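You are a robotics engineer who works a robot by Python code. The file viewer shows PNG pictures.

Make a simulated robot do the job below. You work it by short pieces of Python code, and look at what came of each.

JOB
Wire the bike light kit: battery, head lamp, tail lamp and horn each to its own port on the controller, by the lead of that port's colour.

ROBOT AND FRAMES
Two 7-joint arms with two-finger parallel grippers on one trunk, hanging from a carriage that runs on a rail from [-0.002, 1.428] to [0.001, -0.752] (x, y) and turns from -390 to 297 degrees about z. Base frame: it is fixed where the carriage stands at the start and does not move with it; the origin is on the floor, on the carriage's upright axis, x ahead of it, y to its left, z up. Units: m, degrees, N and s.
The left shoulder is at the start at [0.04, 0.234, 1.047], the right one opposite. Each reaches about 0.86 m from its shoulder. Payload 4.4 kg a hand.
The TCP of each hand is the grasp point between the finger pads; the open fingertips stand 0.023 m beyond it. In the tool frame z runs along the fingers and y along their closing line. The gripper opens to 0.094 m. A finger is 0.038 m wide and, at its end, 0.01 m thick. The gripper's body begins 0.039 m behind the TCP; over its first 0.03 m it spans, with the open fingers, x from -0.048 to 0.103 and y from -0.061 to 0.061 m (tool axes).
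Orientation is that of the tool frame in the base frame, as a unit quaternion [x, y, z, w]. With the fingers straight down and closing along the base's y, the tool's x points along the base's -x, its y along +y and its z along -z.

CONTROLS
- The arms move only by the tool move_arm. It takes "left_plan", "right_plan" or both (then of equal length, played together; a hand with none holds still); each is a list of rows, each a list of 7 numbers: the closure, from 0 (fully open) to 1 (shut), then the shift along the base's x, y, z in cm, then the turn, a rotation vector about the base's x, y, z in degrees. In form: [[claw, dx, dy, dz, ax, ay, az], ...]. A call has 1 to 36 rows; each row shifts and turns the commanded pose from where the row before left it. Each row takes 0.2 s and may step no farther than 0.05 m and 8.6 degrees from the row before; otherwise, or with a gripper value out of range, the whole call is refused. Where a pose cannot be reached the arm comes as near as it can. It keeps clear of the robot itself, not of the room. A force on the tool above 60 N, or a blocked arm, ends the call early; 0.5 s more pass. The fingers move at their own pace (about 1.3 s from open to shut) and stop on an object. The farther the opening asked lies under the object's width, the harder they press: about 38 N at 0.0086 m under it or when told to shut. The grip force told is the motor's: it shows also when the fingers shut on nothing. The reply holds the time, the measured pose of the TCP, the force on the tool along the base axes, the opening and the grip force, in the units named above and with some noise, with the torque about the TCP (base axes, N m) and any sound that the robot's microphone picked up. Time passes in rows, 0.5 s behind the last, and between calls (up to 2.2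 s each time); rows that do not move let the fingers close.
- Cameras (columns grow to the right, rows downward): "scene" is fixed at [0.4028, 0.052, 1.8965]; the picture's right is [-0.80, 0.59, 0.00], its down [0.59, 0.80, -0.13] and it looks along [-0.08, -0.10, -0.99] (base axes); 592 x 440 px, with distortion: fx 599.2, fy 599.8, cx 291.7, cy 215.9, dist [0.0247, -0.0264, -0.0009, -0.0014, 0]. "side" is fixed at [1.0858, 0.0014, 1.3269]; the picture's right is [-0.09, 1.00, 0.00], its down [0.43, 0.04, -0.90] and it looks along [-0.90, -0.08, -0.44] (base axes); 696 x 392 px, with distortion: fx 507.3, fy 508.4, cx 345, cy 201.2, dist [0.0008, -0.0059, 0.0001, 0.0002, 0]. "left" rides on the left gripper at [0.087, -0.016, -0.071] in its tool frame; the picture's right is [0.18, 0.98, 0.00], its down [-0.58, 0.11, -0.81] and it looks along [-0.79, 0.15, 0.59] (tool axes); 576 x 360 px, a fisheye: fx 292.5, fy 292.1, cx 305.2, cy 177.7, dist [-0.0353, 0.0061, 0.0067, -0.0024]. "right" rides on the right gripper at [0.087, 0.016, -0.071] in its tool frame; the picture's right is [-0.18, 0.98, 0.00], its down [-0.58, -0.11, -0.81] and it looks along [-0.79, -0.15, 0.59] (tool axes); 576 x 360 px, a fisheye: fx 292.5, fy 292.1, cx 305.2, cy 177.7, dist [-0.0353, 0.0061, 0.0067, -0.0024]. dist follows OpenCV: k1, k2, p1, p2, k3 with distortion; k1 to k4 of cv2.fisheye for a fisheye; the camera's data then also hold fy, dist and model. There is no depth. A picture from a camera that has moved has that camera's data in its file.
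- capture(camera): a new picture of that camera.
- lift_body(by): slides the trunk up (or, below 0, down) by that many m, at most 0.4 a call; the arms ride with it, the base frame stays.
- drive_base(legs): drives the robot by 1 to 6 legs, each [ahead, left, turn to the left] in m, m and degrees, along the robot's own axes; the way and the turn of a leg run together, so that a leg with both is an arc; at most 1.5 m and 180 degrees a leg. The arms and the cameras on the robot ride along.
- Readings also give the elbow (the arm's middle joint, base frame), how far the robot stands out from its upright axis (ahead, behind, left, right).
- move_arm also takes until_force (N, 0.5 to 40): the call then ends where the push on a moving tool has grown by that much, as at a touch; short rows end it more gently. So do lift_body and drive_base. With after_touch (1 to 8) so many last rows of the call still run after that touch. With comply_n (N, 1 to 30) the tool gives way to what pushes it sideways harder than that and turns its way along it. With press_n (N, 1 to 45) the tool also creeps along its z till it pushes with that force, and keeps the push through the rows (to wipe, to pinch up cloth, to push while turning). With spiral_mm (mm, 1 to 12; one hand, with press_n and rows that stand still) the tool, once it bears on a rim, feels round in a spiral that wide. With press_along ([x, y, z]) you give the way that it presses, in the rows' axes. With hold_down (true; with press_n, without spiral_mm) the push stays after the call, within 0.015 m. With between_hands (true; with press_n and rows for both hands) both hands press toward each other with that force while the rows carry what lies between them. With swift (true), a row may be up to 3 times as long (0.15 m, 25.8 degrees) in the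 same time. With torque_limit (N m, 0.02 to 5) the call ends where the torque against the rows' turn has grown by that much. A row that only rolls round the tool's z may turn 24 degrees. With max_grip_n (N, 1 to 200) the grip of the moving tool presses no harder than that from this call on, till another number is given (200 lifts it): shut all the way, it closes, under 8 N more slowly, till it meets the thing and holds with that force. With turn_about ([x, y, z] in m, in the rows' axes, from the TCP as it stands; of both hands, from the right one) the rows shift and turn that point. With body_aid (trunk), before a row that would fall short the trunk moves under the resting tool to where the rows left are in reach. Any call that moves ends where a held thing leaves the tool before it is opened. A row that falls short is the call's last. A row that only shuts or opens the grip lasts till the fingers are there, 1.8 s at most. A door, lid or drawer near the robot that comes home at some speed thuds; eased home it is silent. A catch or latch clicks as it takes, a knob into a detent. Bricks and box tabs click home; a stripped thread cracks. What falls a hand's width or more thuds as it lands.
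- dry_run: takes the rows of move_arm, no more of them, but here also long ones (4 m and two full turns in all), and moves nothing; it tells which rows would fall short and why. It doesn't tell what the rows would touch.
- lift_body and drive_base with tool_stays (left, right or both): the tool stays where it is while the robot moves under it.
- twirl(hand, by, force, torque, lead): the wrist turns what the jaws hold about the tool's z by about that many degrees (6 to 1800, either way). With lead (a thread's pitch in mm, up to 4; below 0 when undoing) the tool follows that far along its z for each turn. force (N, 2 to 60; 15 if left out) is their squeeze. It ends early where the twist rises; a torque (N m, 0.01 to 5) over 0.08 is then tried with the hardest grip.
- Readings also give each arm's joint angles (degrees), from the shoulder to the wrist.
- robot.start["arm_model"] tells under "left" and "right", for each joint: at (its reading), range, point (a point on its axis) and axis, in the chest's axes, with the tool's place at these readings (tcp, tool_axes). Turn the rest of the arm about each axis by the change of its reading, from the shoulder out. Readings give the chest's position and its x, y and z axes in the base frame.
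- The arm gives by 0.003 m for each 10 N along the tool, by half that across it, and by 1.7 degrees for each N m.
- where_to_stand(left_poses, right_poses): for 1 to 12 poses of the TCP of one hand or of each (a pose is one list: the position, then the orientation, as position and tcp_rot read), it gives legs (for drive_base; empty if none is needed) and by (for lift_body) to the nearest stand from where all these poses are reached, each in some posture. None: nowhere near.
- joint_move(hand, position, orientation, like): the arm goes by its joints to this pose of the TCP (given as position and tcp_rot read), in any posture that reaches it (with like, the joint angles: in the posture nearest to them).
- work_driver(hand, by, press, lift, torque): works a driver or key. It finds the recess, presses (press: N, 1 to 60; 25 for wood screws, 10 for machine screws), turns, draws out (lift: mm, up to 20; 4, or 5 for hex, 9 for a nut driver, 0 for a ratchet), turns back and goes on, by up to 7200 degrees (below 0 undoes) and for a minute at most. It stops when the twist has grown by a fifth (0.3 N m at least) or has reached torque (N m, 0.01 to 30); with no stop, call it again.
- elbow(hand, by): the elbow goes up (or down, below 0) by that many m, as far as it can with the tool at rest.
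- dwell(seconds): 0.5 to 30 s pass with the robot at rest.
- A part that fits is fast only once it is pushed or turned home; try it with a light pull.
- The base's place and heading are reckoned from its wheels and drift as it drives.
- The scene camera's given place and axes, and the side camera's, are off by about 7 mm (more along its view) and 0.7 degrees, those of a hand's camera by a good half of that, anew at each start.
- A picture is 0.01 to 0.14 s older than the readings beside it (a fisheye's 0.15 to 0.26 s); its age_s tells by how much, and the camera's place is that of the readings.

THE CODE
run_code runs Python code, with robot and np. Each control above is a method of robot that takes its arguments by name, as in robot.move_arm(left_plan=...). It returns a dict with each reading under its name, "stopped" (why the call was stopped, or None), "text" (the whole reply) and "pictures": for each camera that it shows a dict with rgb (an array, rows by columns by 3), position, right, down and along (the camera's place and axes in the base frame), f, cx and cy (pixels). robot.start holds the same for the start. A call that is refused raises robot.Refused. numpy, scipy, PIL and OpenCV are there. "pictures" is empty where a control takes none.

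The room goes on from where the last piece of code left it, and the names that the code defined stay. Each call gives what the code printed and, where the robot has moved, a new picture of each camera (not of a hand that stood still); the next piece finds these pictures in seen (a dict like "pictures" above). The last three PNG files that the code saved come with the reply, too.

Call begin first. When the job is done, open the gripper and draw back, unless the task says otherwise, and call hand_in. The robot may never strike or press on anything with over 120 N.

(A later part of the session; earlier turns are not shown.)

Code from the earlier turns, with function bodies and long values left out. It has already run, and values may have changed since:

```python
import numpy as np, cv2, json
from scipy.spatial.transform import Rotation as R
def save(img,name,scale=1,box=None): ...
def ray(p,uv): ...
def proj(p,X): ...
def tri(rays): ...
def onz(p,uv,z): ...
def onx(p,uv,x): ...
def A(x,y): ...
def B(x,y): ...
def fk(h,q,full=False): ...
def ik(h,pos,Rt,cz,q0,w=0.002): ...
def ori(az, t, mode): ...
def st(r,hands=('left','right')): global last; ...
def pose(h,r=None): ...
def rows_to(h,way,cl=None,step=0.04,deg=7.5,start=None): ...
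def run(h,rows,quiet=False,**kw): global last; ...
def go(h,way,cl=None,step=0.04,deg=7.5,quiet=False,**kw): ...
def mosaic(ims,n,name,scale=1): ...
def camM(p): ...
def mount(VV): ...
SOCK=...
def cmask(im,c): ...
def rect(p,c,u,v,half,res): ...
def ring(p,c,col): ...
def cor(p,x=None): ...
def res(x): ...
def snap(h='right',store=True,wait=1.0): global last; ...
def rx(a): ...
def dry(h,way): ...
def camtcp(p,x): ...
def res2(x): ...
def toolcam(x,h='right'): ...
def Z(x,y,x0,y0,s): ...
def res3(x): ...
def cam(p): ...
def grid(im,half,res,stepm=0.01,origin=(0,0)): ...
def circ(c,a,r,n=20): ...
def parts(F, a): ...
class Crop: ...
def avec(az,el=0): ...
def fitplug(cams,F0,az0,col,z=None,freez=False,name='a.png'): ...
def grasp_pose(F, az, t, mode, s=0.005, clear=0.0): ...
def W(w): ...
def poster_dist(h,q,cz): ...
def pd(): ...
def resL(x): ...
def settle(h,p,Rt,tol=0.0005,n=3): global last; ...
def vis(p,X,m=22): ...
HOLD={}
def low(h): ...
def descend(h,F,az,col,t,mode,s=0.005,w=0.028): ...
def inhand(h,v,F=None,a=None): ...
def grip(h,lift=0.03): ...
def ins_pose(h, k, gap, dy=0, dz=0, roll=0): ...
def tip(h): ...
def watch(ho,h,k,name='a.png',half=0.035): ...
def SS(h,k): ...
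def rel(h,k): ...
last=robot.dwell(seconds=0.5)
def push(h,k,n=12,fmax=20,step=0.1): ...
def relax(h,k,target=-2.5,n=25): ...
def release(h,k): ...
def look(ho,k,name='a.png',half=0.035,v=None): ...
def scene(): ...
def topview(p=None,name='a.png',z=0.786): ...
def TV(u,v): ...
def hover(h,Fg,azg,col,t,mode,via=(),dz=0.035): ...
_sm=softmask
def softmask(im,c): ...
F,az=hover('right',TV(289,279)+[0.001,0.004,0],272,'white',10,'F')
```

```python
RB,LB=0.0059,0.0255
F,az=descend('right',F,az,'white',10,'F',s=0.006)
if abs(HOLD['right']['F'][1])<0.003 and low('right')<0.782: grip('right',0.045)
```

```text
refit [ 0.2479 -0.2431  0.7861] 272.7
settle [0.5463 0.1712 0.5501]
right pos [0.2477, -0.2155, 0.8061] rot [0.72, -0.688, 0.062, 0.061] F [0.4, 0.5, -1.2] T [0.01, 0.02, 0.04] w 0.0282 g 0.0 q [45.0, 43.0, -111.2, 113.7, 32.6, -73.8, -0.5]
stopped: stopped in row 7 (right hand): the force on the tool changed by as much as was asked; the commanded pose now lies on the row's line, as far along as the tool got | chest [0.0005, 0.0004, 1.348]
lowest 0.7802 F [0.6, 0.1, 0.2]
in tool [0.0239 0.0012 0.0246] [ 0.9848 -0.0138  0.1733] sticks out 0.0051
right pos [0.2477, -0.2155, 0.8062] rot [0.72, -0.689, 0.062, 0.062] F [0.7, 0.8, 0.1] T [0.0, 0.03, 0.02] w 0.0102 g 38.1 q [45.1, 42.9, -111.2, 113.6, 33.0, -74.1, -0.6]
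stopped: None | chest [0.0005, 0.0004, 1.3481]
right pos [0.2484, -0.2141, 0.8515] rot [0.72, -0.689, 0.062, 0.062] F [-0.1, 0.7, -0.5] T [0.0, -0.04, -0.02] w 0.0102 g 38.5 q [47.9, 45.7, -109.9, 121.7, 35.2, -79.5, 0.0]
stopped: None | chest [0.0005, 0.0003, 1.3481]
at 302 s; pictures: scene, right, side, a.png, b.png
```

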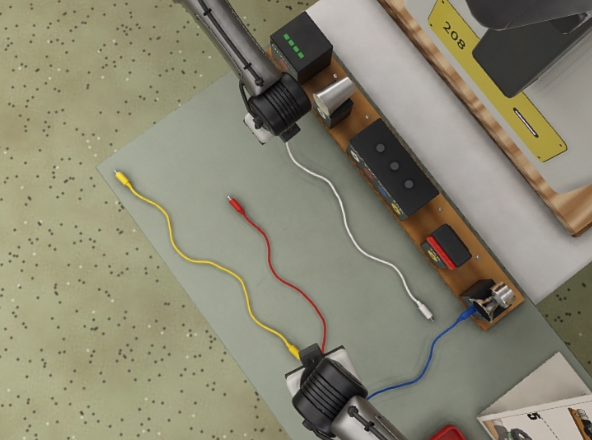

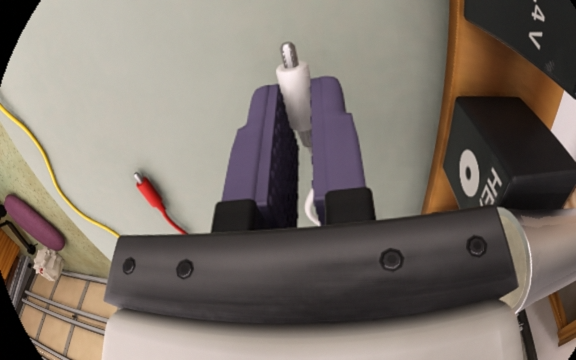

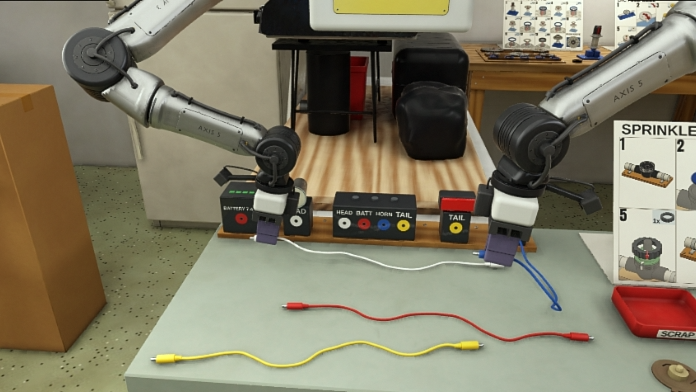

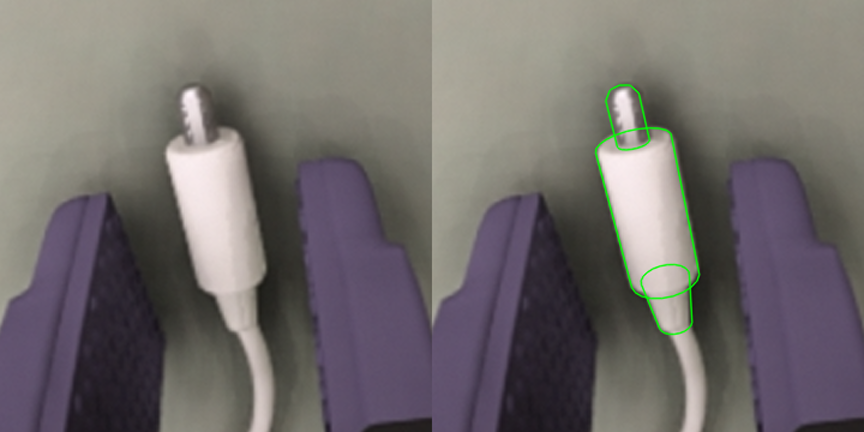

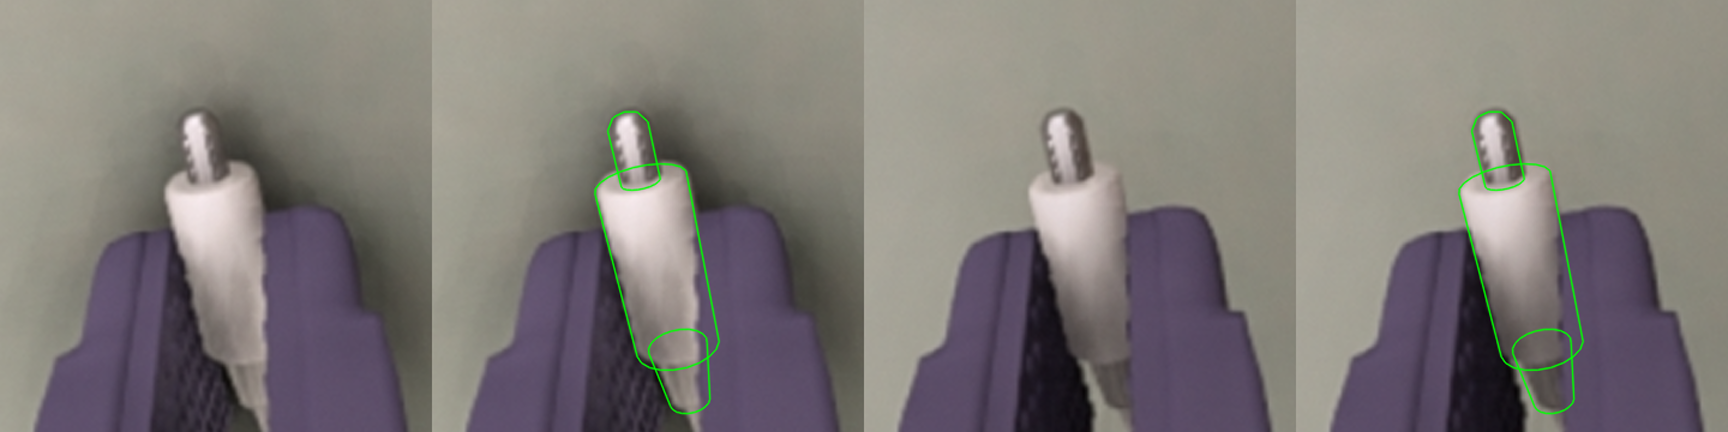

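```python
def approach(h,k,dy=0,dz=0):
    global last
    p,Rt=ins_pose(h,k,0.004,dy,dz)
    r=go(h,[(p,Rt)],step=0.004,quiet=True,until_force=5); last=robot.dwell(seconds=0.5)
    if r['stopped']: print('early touch',rel(h,k)); return
    print(settle(h,p,Rt,tol=0.0005), rel(h,k))
    r=run(h,[[1,-0.1,0,0,0,0,0]]*14,until_force=5,quiet=True); print('at resistance',rel(h,k),r[h+'_ft_force'],r[h+'_torque'])
p,Rt=ins_pose('right','head',0.025); print(p)
way=[([0.275,-0.20,0.86],ori(240,10,'F')),(p+[0.03,0,0.005],Rt),(p,Rt)]
d=dry('right',way+[ins_pose('right','head',-0.012)])
go('right',way,step=0.012,deg=5); last=robot.dwell(seconds=0.5); print(settle('right',p,Rt),rel('right','head'))
v=snap('right',store=False); save(inhand('right',v),'b.png')
approach('right','head')
```

```text
[ 0.2265 -0.1758  0.8471]
every row is in reach
right pos [0.2255, -0.1771, 0.8464] rot [0.002, 0.996, 0.001, -0.089] F [-0.2, 0.2, 0.1] T [0.01, 0.01, -0.04] w 0.0102 g 38.0 q [29.0, 45.8, -86.2, 119.9, 42.7, -79.9, 77.5]
stopped: None | chest [-0.0, 0.0004, 1.3473]
[0.5474 0.5194 0.4328] [25.5  0.7  0.5]
[ 0.9474 -0.6806  0.6328] [ 5.  -1.   0.5]
right pos [0.1995, -0.1759, 0.8481] rot [-0.001, 0.996, 0.002, -0.084] F [0.8, 1.5, 0.6] T [0.05, 0.01, -0.02] w 0.0102 g 37.8 q [26.3, 46.8, -87.1, 123.0, 38.7, -80.1, 79.7]
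stopped: stopped in row 11 (right hand): the force on the tool changed by as much as was asked; the commanded pose now lies on the row's line, as far along as the tool got | chest [0.0001, 0.0006, 1.3473]
at resistance [-1.8 -0.1  0.8] [0.8, 1.5, 0.6] [0.05, 0.01, -0.02]
at 320 s; pictures: scene, right, side, b.png
```

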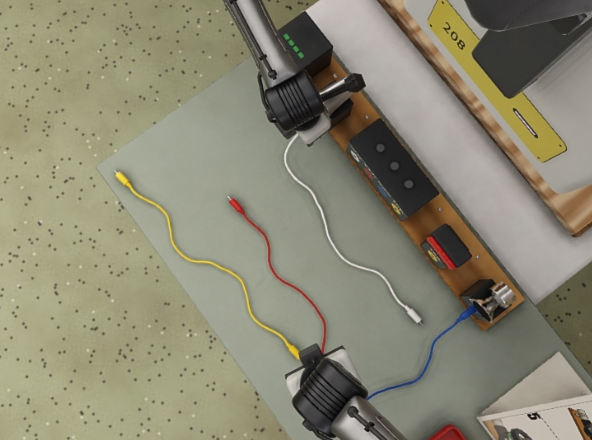

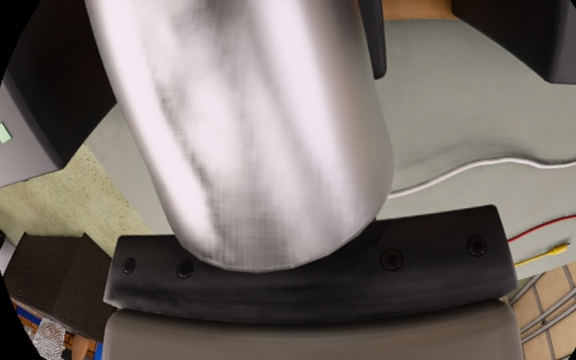

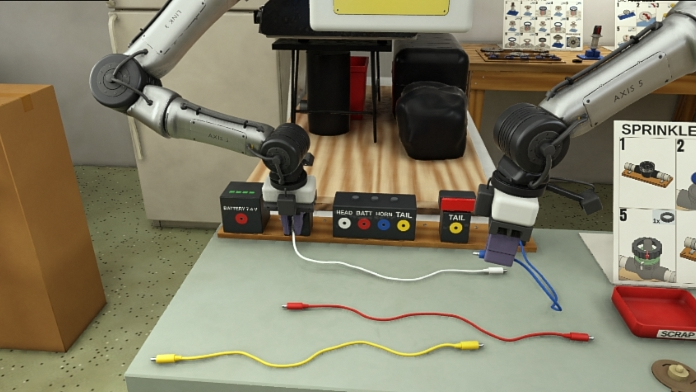

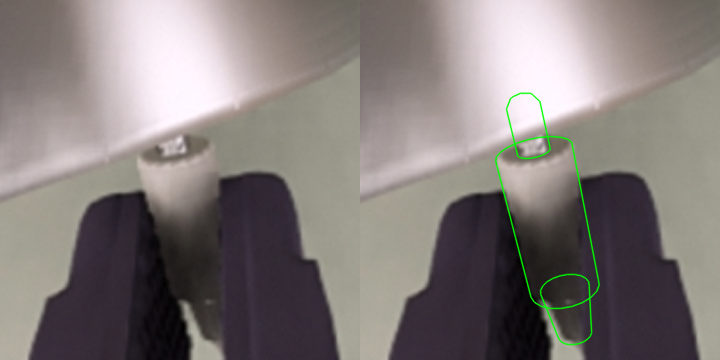

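```python
r=push('right','head',18,14.5)
```

```text
[-1.9 -0.2  0.8] [1.4, 2.1, -0.3] [0.02, 0.02, -0.1] 0.0102
[-1.8 -0.   0.8] [4.2, 1.6, 2.8] [0.03, 0.01, -0.02] 0.0102
[-1.8 -0.1  0.8] [4.3, 1.1, 1.6] [0.0, -0.01, -0.06] 0.0102
[-2.1 -0.   0.7] [6.6, 1.5, 1.6] [0.06, -0.05, -0.11] 0.0102
[-2.7  0.1 -0.7] [6.8, 0.9, 2.0] [0.01, -0.11, -0.02] 0.0102
[-2.9  0.2 -0.7] [8.1, 2.4, 1.1] [0.02, -0.12, -0.04] 0.0102
[-3.1 -1.5  0.5] [9.7, 0.7, 0.5] [-0.02, -0.14, -0.02] 0.0102
[-3.5 -1.4  0.6] [9.8, 0.6, 0.0] [-0.01, -0.16, -0.01] 0.0102
[-7.4 -0.3  1.3] [8.0, 1.1, 0.2] [0.02, -0.14, -0.04] 0.0102
  >> heard: snap
[-8.6 -1.4 -0.4] [8.5, 1.0, 1.2] [0.0, -0.12, -0.06] 0.0102
[-8.6 -2.4  0.1] [8.8, 1.0, 0.5] [0.0, -0.15, -0.01] 0.0102
[-8.7 -2.4  0.1] [10.0, 0.8, 0.2] [0.05, -0.16, -0.03] 0.0102
[-8.6 -2.5 -0. ] [10.7, -0.4, 1.1] [-0.01, -0.18, 0.04] 0.0102
[-8.7 -2.4  0.1] [12.1, 0.8, 0.9] [0.02, -0.29, -0.04] 0.0102
[-8.7 -2.4  0.1] [12.4, 0.5, 0.0] [0.03, -0.26, -0.03] 0.0102
[-8.7 -2.4 -0.1] [14.5, 0.5, -0.5] [0.06, -0.33, 0.01] 0.0102
[-8.7 -2.7 -0.1] [17.6, 0.9, -0.9] [0.03, -0.35, -0.01] 0.0102
at 335 s; pictures: scene, right, left, side
```

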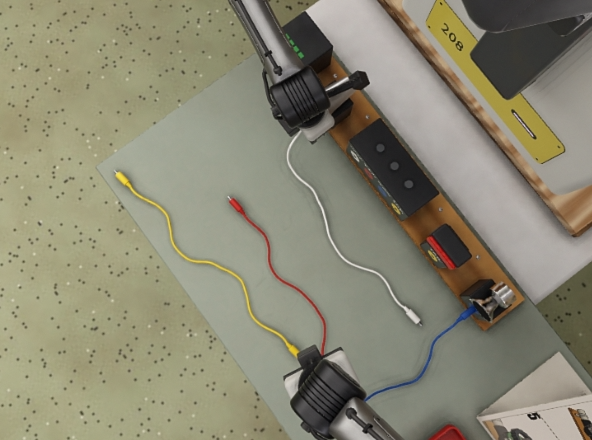

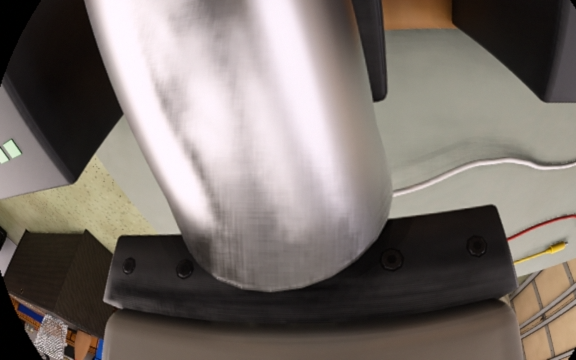

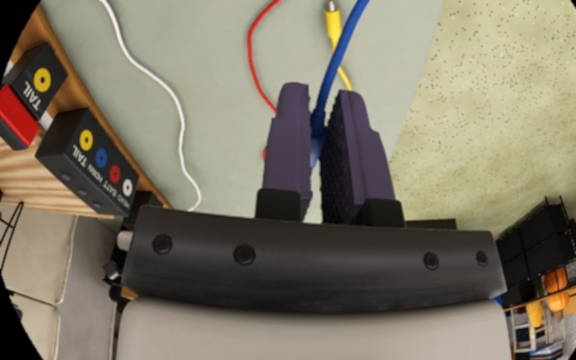

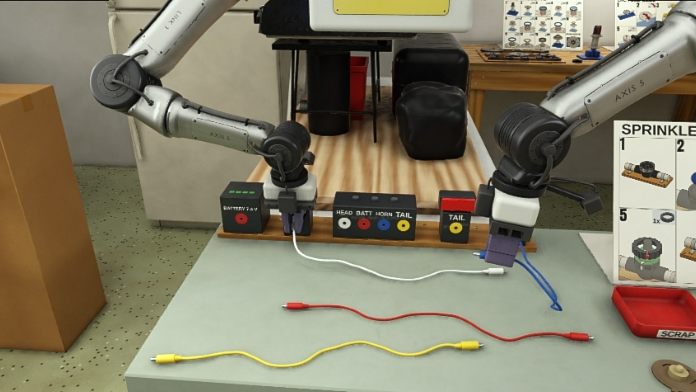

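```python
print(last['robot x, y, heading'],last['chest axes'])
relax('right','head',target=-2.0)
release('right','head')
print(last['robot x, y, heading'],last['chest axes'])
go('right',[([0.27,-0.17,0.94],ori(270,0,'F')),([0.265,-0.20,0.90],ori(150,10,'B'))],cl=W(0.06))
_=look('right','head')
sc=topview(name='b.png')
```

```text
[0.001, -0.0048, 0.2] [[1.0, 0.0, 0.0026], [0.0, 1.0, 0.0002], [-0.0026, -0.0002, 1.0]]
[-8.7 -2.5 -0.1] [13.3, 1.7, -0.9]
[-8.7 -2.5 -0.1] [11.5, 2.1, 0.7]
[-8.7 -2.5  0.1] [7.2, 0.3, 1.0]
[-8.7 -2.4  0.1] [4.3, 1.0, 1.4]
[-8.7 -2.4  0.1] [4.2, 1.0, 0.9]
[-8.6 -2.5  0. ] [2.3, 0.8, 2.8]
[-8.6 -2.5  0. ] [2.2, 0.3, 1.6]
[-8.6 -2.5  0. ] [2.4, 1.6, 3.3]
[-8.7 -2.4  0.1] [0.1, 0.2, -0.1]
[-8.7 -2.4  0.1] [0.4, 0.1, 0.3]
[-8.6 -2.5  0.1] [-2.6, -0.3, 0.5]
before opening [1.6, -1.3, -0.6]
right pos [0.2563, -0.1774, 0.9255] rot [-0.002, 0.996, 0.0, -0.084] F [0.0, 0.1, -0.2] T [0.0, 0.02, 0.0] w 0.0224 g 0.0 q [35.5, 47.9, -81.1, 128.9, 51.4, -88.8, 78.8]
stopped: None | chest [-0.0, -0.0005, 1.346]
[0.001, -0.0048, 0.2] [[1.0, 0.0, 0.0001], [0.0, 1.0, 0.0], [-0.0001, 0.0, 1.0]]
right pos [0.2644, -0.1981, 0.9001] rot [0.963, -0.258, -0.081, -0.021] F [-0.3, -0.3, -0.6] T [0.01, -0.01, -0.01] w 0.0603 g 0.0 q [59.4, 50.4, -112.4, 125.2, 53.9, -63.6, -65.6]
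stopped: None | chest [-0.0, -0.0004, 1.3461]
at 361 s; pictures: scene, right, left, side, a.png, b.png
```

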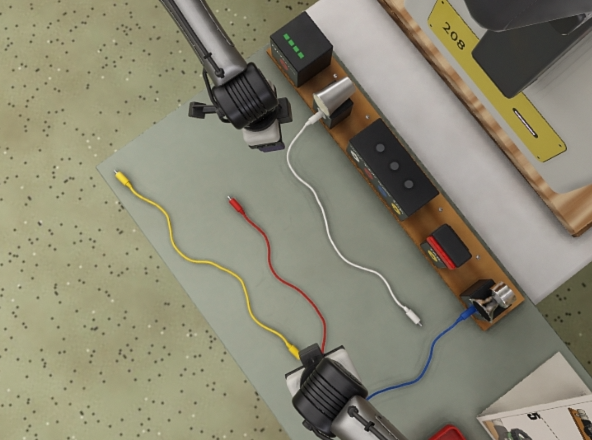

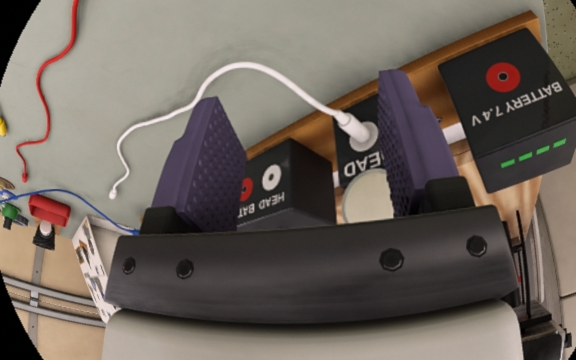

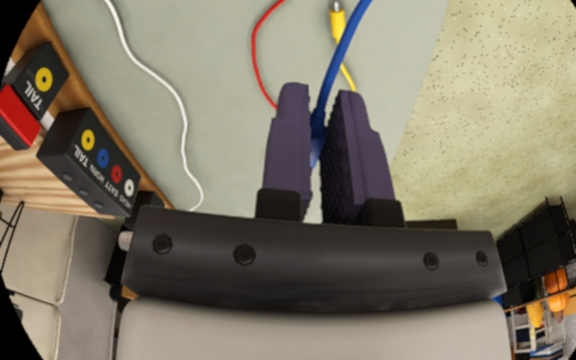

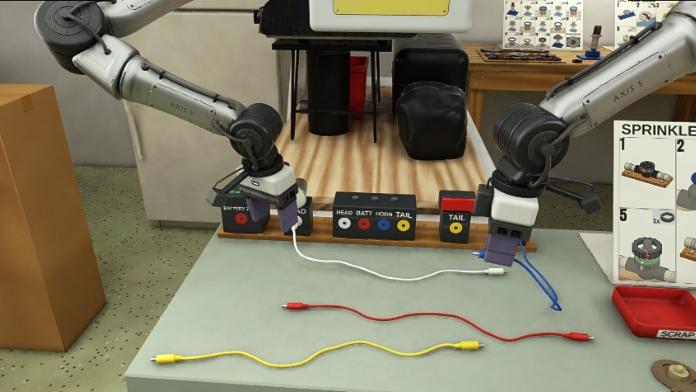

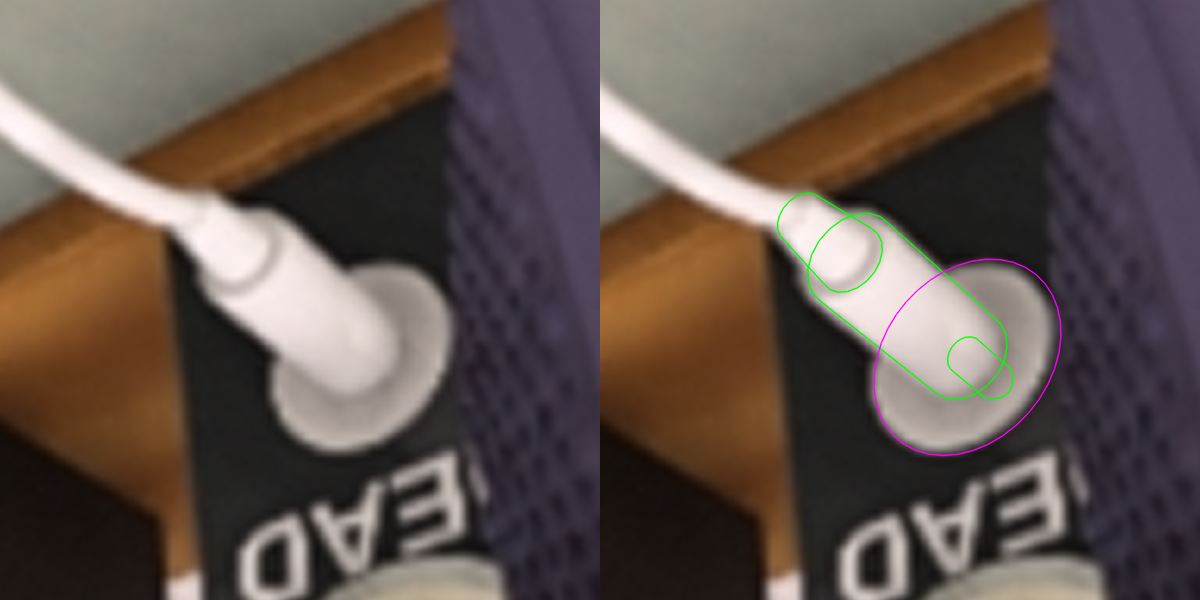

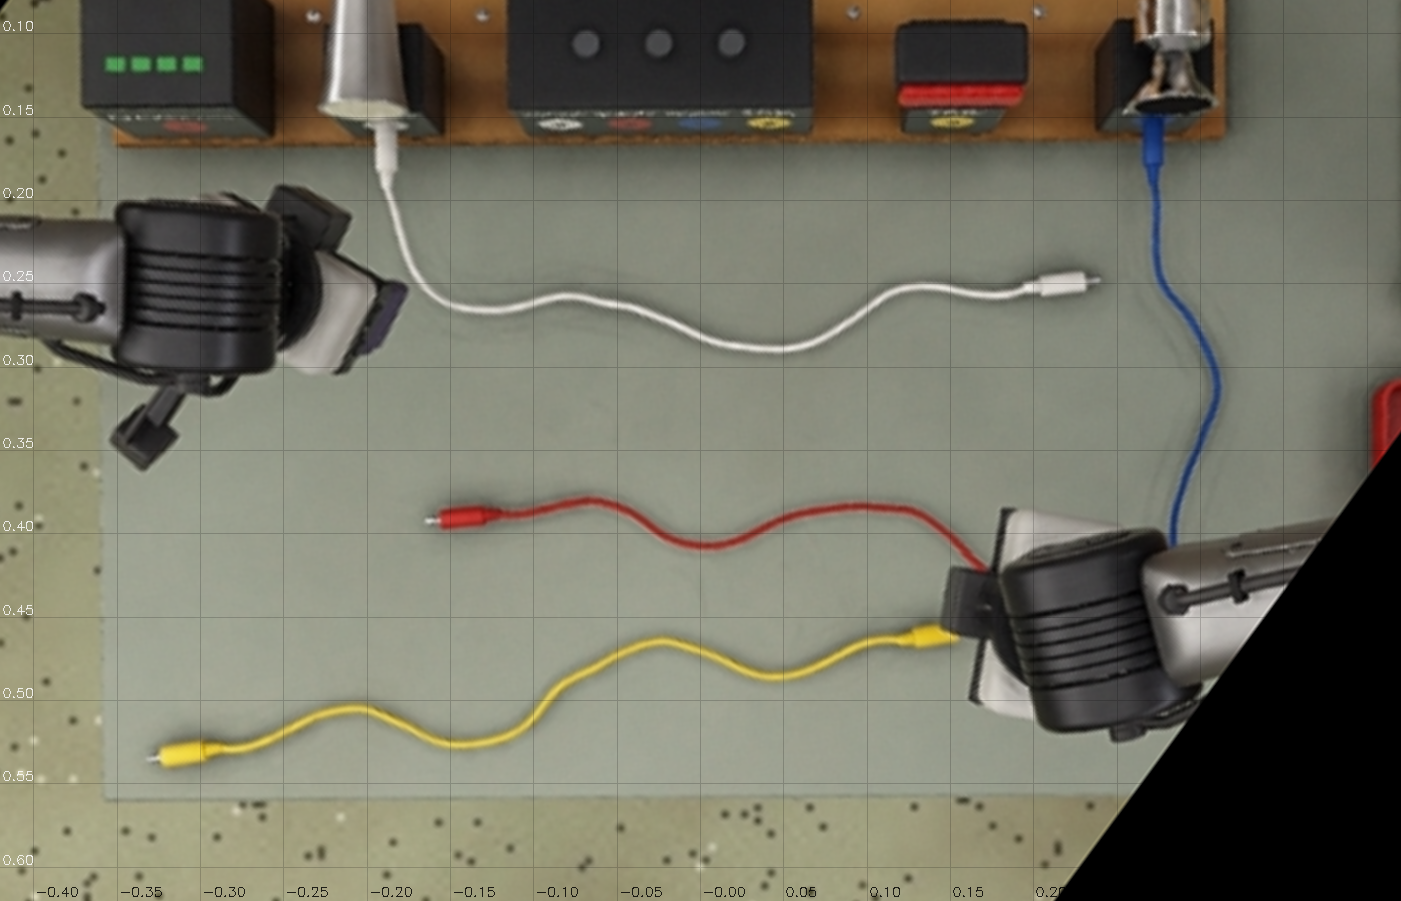

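```python
F,az=hover('right',TV(1086,282)+[0.003,0.002,0],94,'white',10,'B',via=[([0.28,-0.1,0.94],ori(120,10,'B')),([0.26,0.1,0.92],ori(94,10,'B'))])
```

```text
every row is in reach
right pos [0.2544, 0.205, 0.8407] rot [0.729, -0.679, -0.064, -0.058] F [-0.4, 0.1, 0.1] T [0.01, -0.04, 0.03] w 0.0284 g 0.0 q [39.2, -9.2, -98.7, 79.3, 40.2, -73.4, 1.6]
stopped: None | chest [-0.0007, -0.0001, 1.3478]
[0.2515 0.2309 0.7861] 96.3
at 366 s; pictures: scene, right, side, c.png
```

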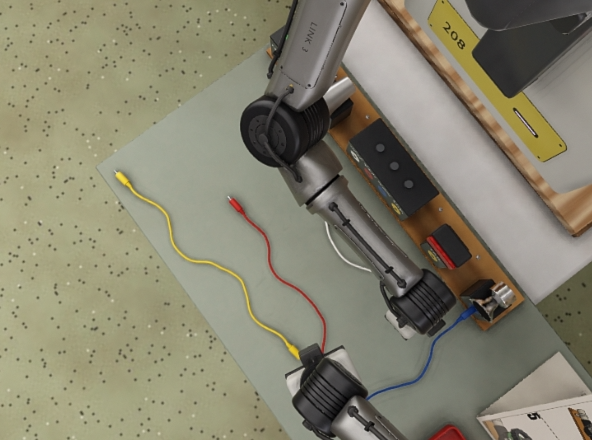

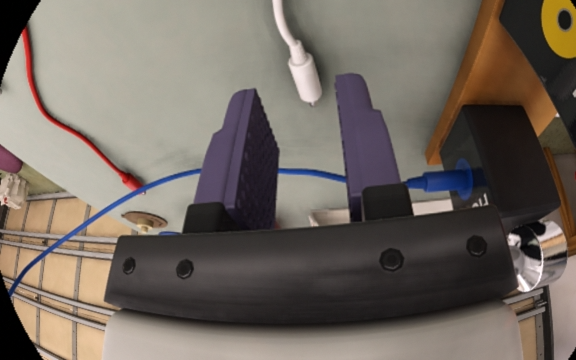

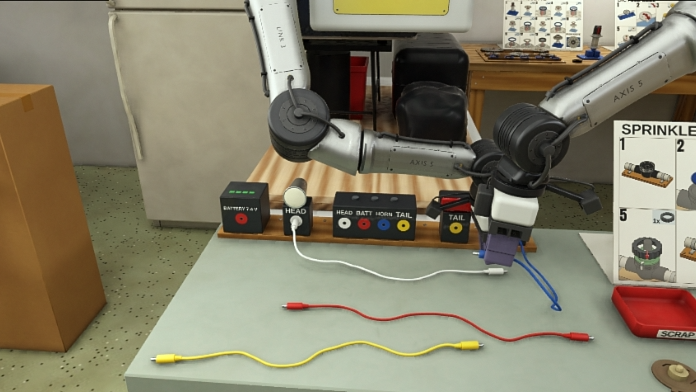

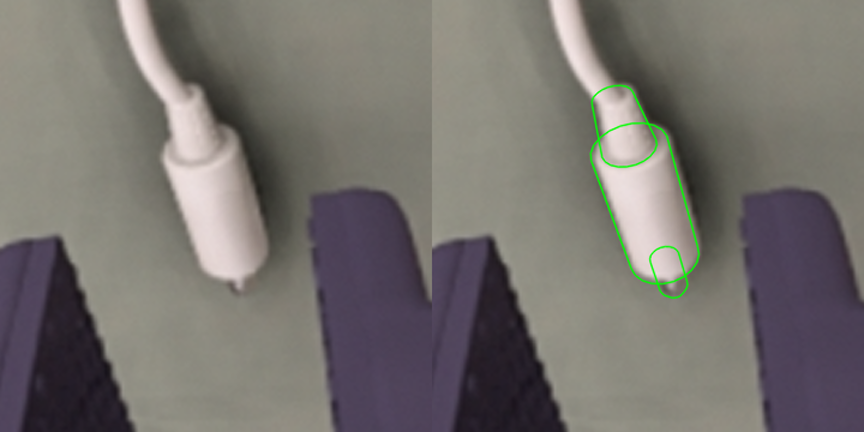

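```python
F,az=descend('right',F,az,'white',10,'B',s=0.005)
if abs(HOLD['right']['F'][1])<0.003 and low('right')<0.782: grip('right',0.045)
```

```text
refit [0.2513 0.229  0.7861] 96.5
settle [-0.1829 -1.0223 -0.9499]
right pos [0.2544, 0.201, 0.8052] rot [0.744, -0.662, -0.065, -0.057] F [-0.4, -0.1, 0.4] T [0.01, 0.03, 0.0] w 0.0284 g 0.1 q [38.1, -9.7, -101.0, 73.4, 40.7, -68.1, -2.7]
stopped: stopped in row 7 (right hand): the force on the tool changed by as much as was asked; the commanded pose now lies on the row's line, as far along as the tool got | chest [-0.0008, -0.0002, 1.3474]
lowest 0.7793 F [-0.2, 0.6, 0.9]
in tool [-0.026   0.0003  0.0249] [-0.985  -0.0026  0.1723] sticks out 0.0072
right pos [0.2545, 0.2009, 0.8051] rot [0.744, -0.662, -0.065, -0.057] F [0.2, -0.1, -0.4] T [-0.01, -0.04, -0.01] w 0.0104 g 38.2 q [38.1, -9.7, -100.9, 73.4, 40.7, -68.1, -2.8]
stopped: None | chest [-0.0008, -0.0002, 1.3474]
right pos [0.2539, 0.201, 0.8527] rot [0.744, -0.663, -0.065, -0.057] F [0.3, -0.4, -0.6] T [0.02, -0.01, 0.0] w 0.0104 g 37.8 q [40.6, -8.5, -99.0, 81.9, 41.7, -74.5, 0.3]
stopped: None | chest [-0.0008, -0.0002, 1.3474]
at 379 s; pictures: scene, right, side, a.png, b.png
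```

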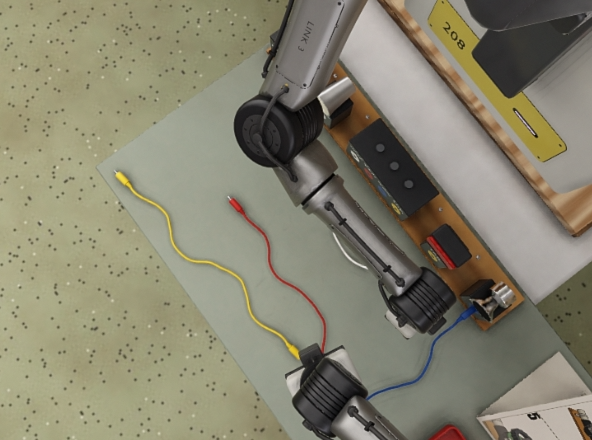

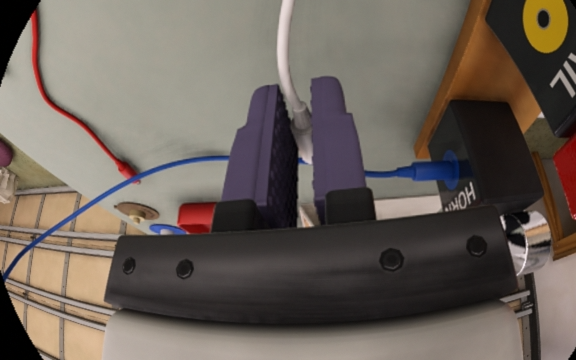

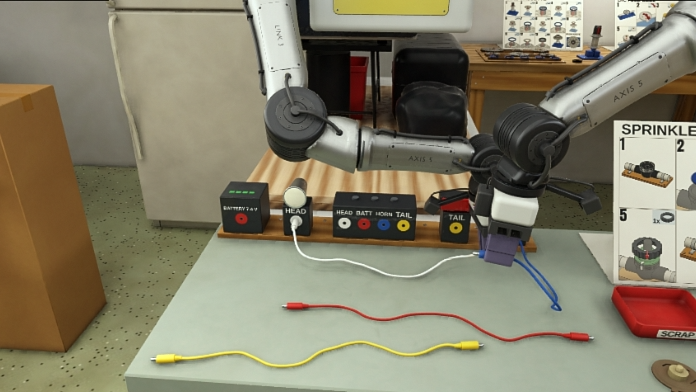

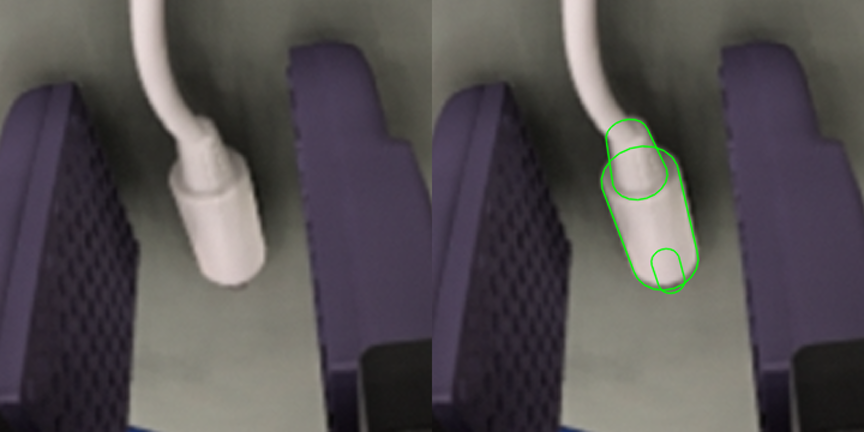

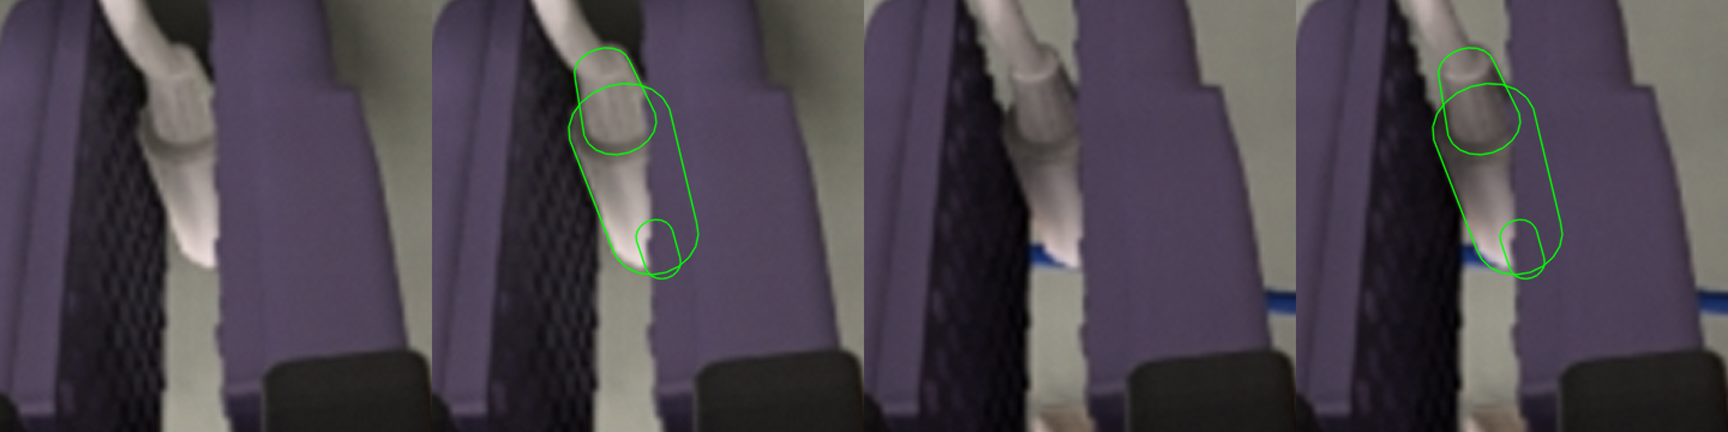

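```python
HOLD['right']['F']-=HOLD['right']['a']*0.0012
p,Rt=ins_pose('right','chead',0.025); print(p)
way=[([0.27,0.13,0.855],ori(130,10,'B')),([0.27,0.04,0.855],ori(165,10,'B')),([0.26,-0.05,0.855],Rt),(p,Rt)]
d=dry('right',way+[ins_pose('right','chead',-0.012)])
go('right',way,step=0.012,deg=5); last=robot.dwell(seconds=0.5); print(settle('right',p,Rt),rel('right','chead'))
def own(h,k,name='b.png'):
    v=snap(h,store=False); p1,R1=pose(h); H=HOLD[h]; S=SS(h,k)
    c=Crop(cam(v),S+[0.02,0,0.0],half=0.035,N=600)
    im=c.draw(p1+R1@H['F'],R1@H['a'])
    for rr in(0.0133,0.003): cv2.polylines(im,[(c.px(circ(S,np.array([1.,0,0]),rr,40))*16).astype(np.int32)],True,(255,0,255),1,cv2.LINE_AA,4)
    save(np.hstack([c.im,im]),name)
    for kk in SOCK:
        o=ring(cam(v),SS(h,kk),SOCK[kk][1])
        if o is not None: print(kk,'seen off by',np.round((onx(cam(v),o[0],SS(h,kk)[0])-SS(h,kk))*1000,1))
own('right','chead')
```

```text
[ 0.2274 -0.0759  0.8468]
every row is in reach
right pos [0.2272, -0.0748, 0.8446] rot [0.996, -0.003, -0.086, -0.002] F [-0.6, 0.5, -0.1] T [-0.03, -0.03, -0.02] w 0.0104 g 38.1 q [59.1, 23.2, -122.6, 114.4, 51.9, -64.3, -73.7]
stopped: None | chest [-0.0009, -0.0002, 1.3473]
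[ 0.8537 -2.2041 -1.8986] [25.9 -2.2 -1.9]
chorn seen off by [ 0.  -0.4 -1.7]
ctail seen off by [ 0.  -0.5 -1.6]
tail seen off by [ 0.   0.2 -1.5]
at 389 s; pictures: scene, right, side, b.png
```

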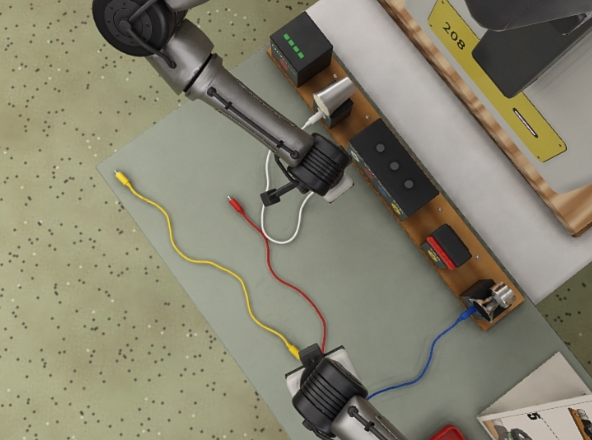

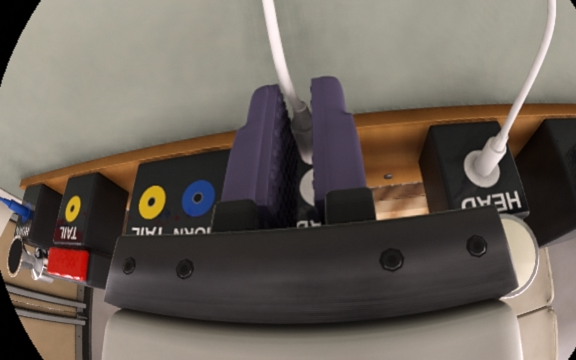

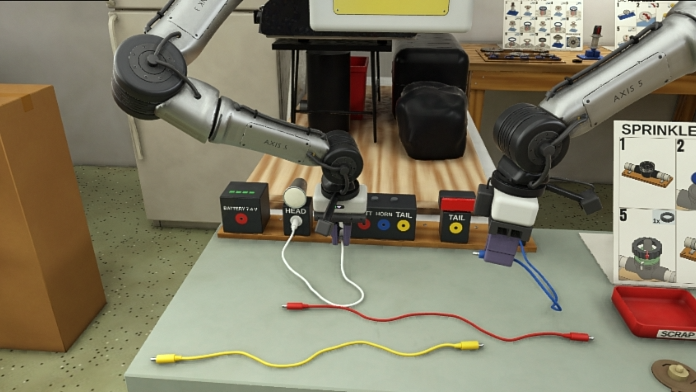

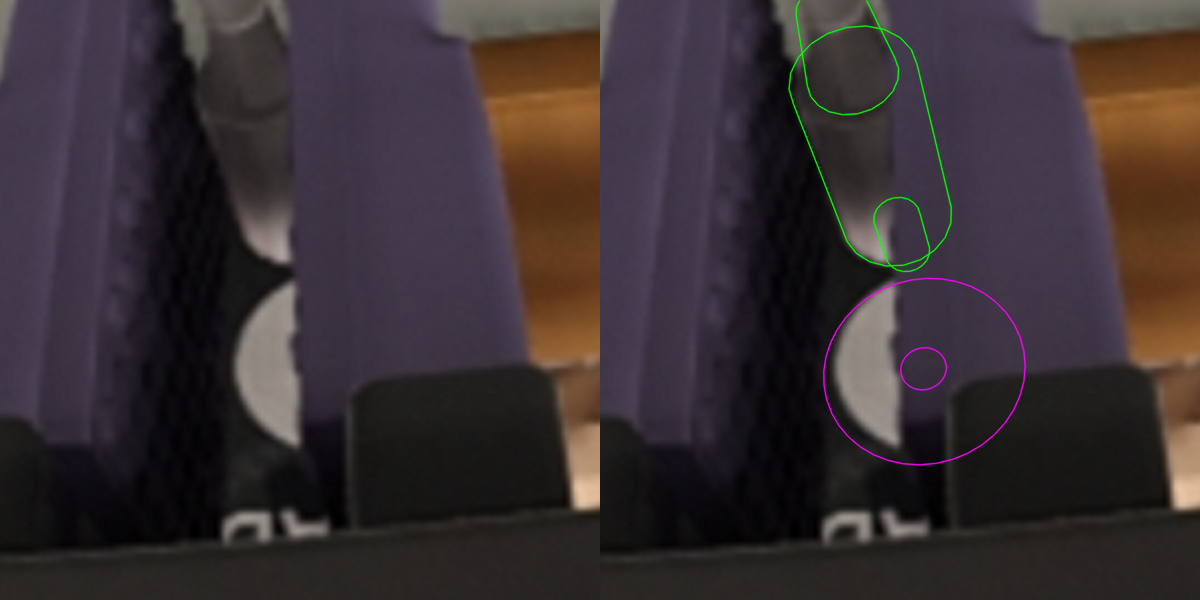

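```python
def visoff(h,k):
    v=snap(h,store=False,wait=0.6); offs=[];ws=[]
    for kk in SOCK:
        if kk in DONE or abs(SS(h,kk)[1]-SS(h,k)[1])>0.2: continue
        o=ring(cam(v),SS(h,kk),SOCK[kk][1])
        if o is not None: offs.append(onx(cam(v),o[0],SS(h,kk)[0])-SS(h,kk)); ws.append(1/(0.03+abs(SS(h,kk)[1]-SS(h,k)[1]))**2)
    return (np.average(offs,axis=0,weights=ws) if offs else np.zeros(3)),len(offs)
DONE={'horn','head'}
def approach(h,k,use_vis=True,gaps=(14,9,6,4,3)):
    global last
    for g in gaps:
        off,n=visoff(h,k) if use_vis else (np.zeros(3),0)
        if not use_vis: last=robot.dwell(seconds=0.6)
        e=rel(h,k)-off*1000; print('gap',np.round(e,1),'rings',n,np.round(off*1000,1))
        d=np.array([min(g-e[0],0),-0.6*e[1],-0.6*e[2]])/10
        _,Rt=ins_pose(h,k,0); rv=0.6*np.degrees(R.from_matrix(Rt@pose(h)[1].T).as_rotvec())
        if np.linalg.norm(rv)<0.25: rv*=0
        r=run(h,[[1,*map(float,d/3),*map(float,rv/3)]]*3,until_force=5,quiet=True)
        if r['stopped']: print('early touch',rel(h,k)); return
    off,n=visoff(h,k) if use_vis else (np.zeros(3),0)
    print('final',np.round(rel(h,k)-off*1000,1))
    r=run(h,[[1,-0.1,0,0,0,0,0]]*14,until_force=5,quiet=True); print('at resistance',rel(h,k),r[h+'_ft_force'],r[h+'_torque'])
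approach('right','chead')
own('right','chead')
```

```text
gap [25.9 -1.7 -0.2] rings 2 [ 0.  -0.4 -1.7]
gap [15.  -1.5 -0.1] rings 2 [ 0.   1.7 -0.5]
gap [ 7.3  1.1 -0.7] rings 2 [ 0.   0.6 -0.8]
gap [ 5.1  0.1 -1.4] rings 2 [ 0.  -0.6 -0.5]
gap [ 5.4 -0.   0.3] rings 2 [ 0.   1.2 -0.9]
right pos [0.2057, -0.0767, 0.8488] rot [0.996, 0.002, -0.086, -0.002] F [-1.0, -1.1, -0.7] T [0.0, 0.01, 0.01] w 0.0104 g 38.0 q [57.7, 23.1, -123.4, 117.0, 49.0, -65.9, -70.9]
stopped: stopped in row 3 (right hand): the force on the tool changed by as much as was asked; the commanded pose now lies on the row's line, as far along as the tool got | chest [-0.0008, -0.0002, 1.3473]
early touch [ 3.3 -0.9  2. ]
chorn seen off by [0.  0.6 0.3]
ctail seen off by [0.  0.6 0.5]
tail seen off by [0.  1.2 0.7]
at 398 s; pictures: scene, right, side, b.png
```

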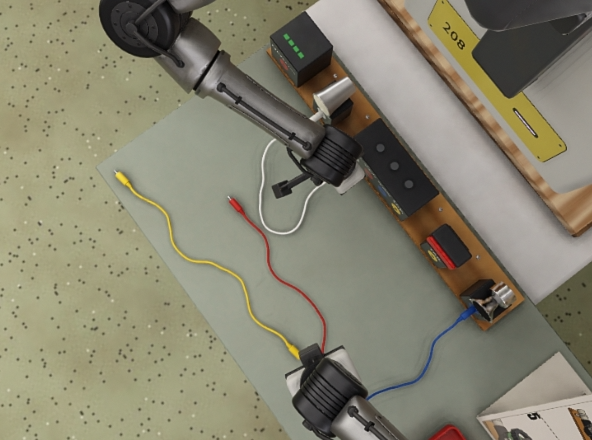

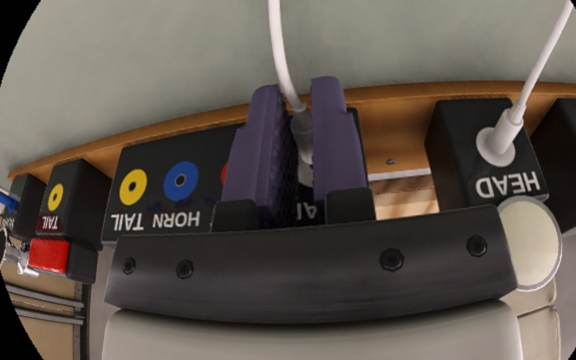

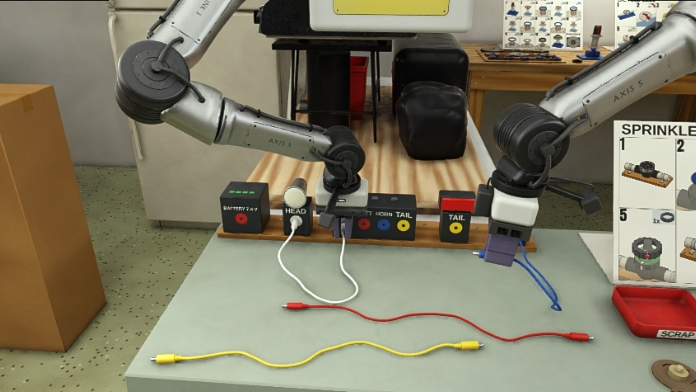

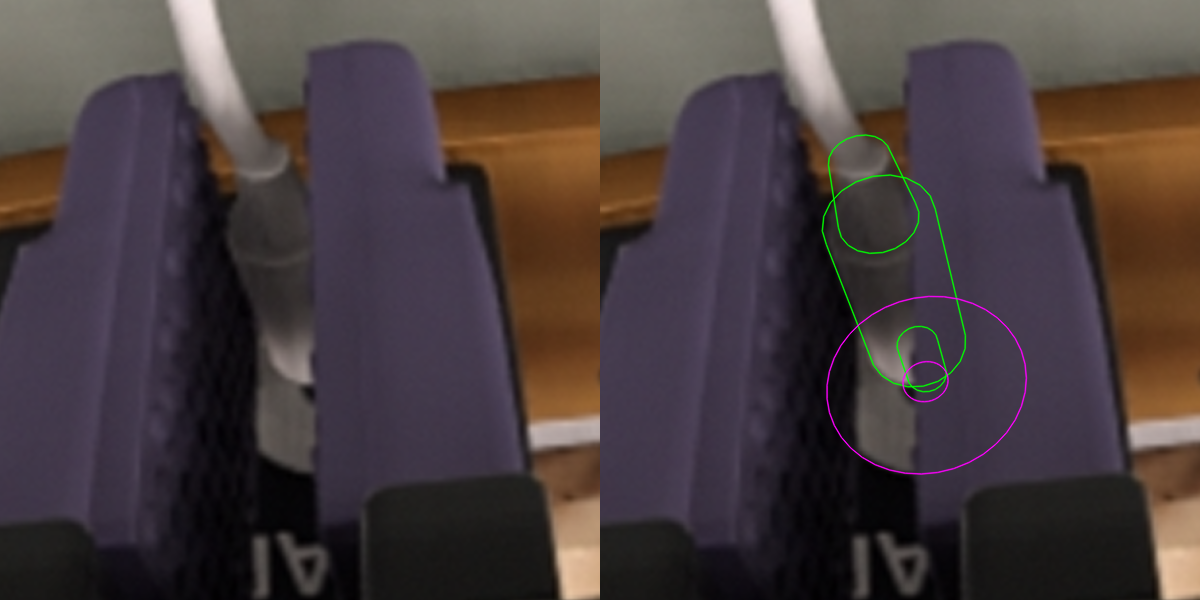

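```python
approach('right','chead',gaps=(4,3))
own('right','chead')
```

```text
gap [ 3.3 -1.6  1.6] rings 2 [0.  0.7 0.5]
right pos [0.2056, -0.0766, 0.8486] rot [0.996, 0.002, -0.086, -0.002] F [1.3, -1.5, 4.0] T [-0.07, 0.17, 0.06] w 0.0104 g 38.2 q [57.7, 23.1, -123.4, 117.0, 49.0, -65.9, -70.9]
stopped: stopped in row 2 (right hand): the force on the tool changed by as much as was asked; the commanded pose now lies on the row's line, as far along as the tool got | chest [-0.0008, -0.0002, 1.3473]
early touch [ 3.2 -0.8  1.8]
chorn seen off by [0.  0.8 0.4]
ctail seen off by [0.  0.8 0.6]
tail seen off by [0.  1.6 0.8]
at 401 s; pictures: scene, side, b.png
```

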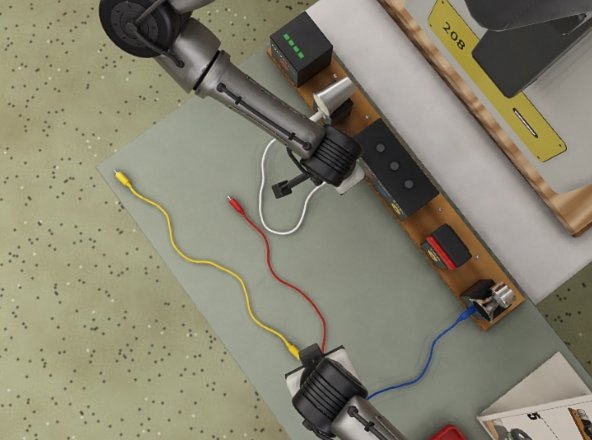

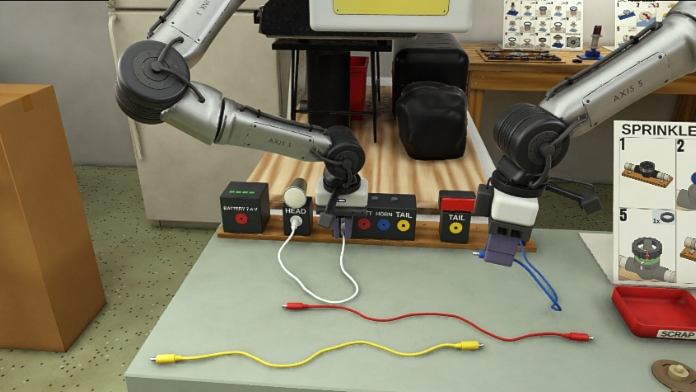

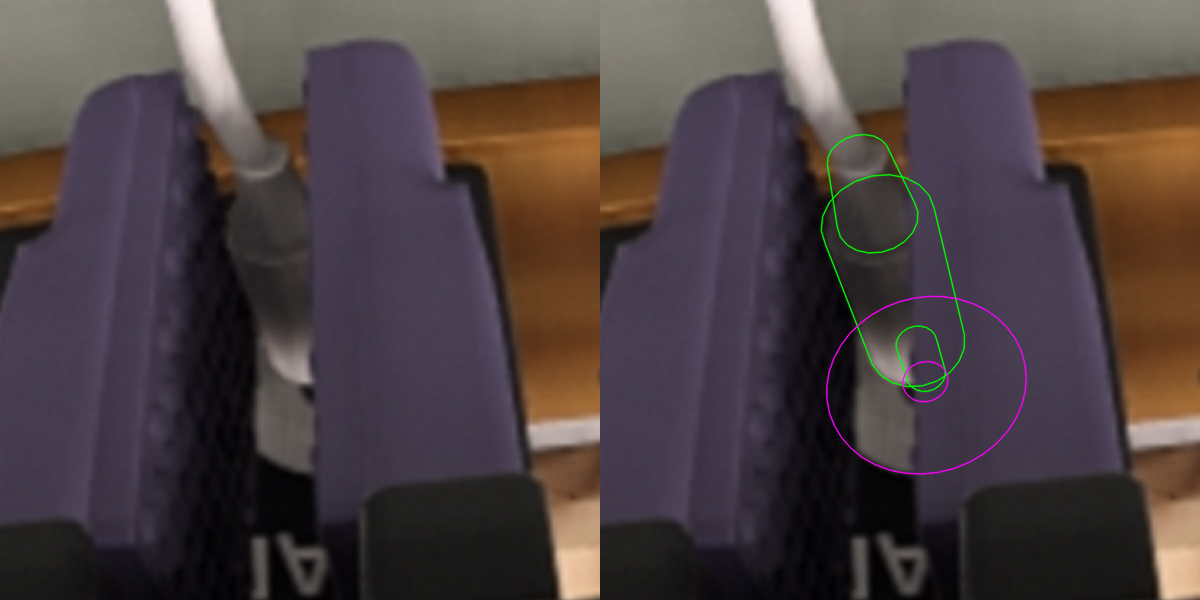

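```python
r=robot.dwell(seconds=1); st(r,('right',))
go('left',[([0.36,0.14,0.92],ori(262,12,'B')),([0.29,0.10,0.885],ori(268,22,'B'))],step=0.012,until_force=6)
v,c=watch('left','right','chead',half=0.05)
```

```text
right pos [0.2056, -0.0766, 0.8486] rot [0.996, 0.002, -0.086, -0.002] F [0.1, -0.5, -0.1] T [-0.03, 0.0, 0.0] w 0.0104 g 37.8 q [57.7, 23.1, -123.4, 117.0, 49.0, -65.9, -70.9]
stopped: None | chest [-0.0008, -0.0002, 1.3473]
left pos [0.2896, 0.1014, 0.8833] rot [0.706, 0.681, -0.139, 0.133] F [0.4, -0.3, 0.2] T [-0.03, -0.03, -0.01] w 0.0106 g 38.3 q [61.0, 39.9, -117.1, 120.3, 41.6, -44.6, 5.5]
stopped: None | chest [0.0002, -0.0, 1.3443]
at 410 s; pictures: scene, left, side, a.png
```

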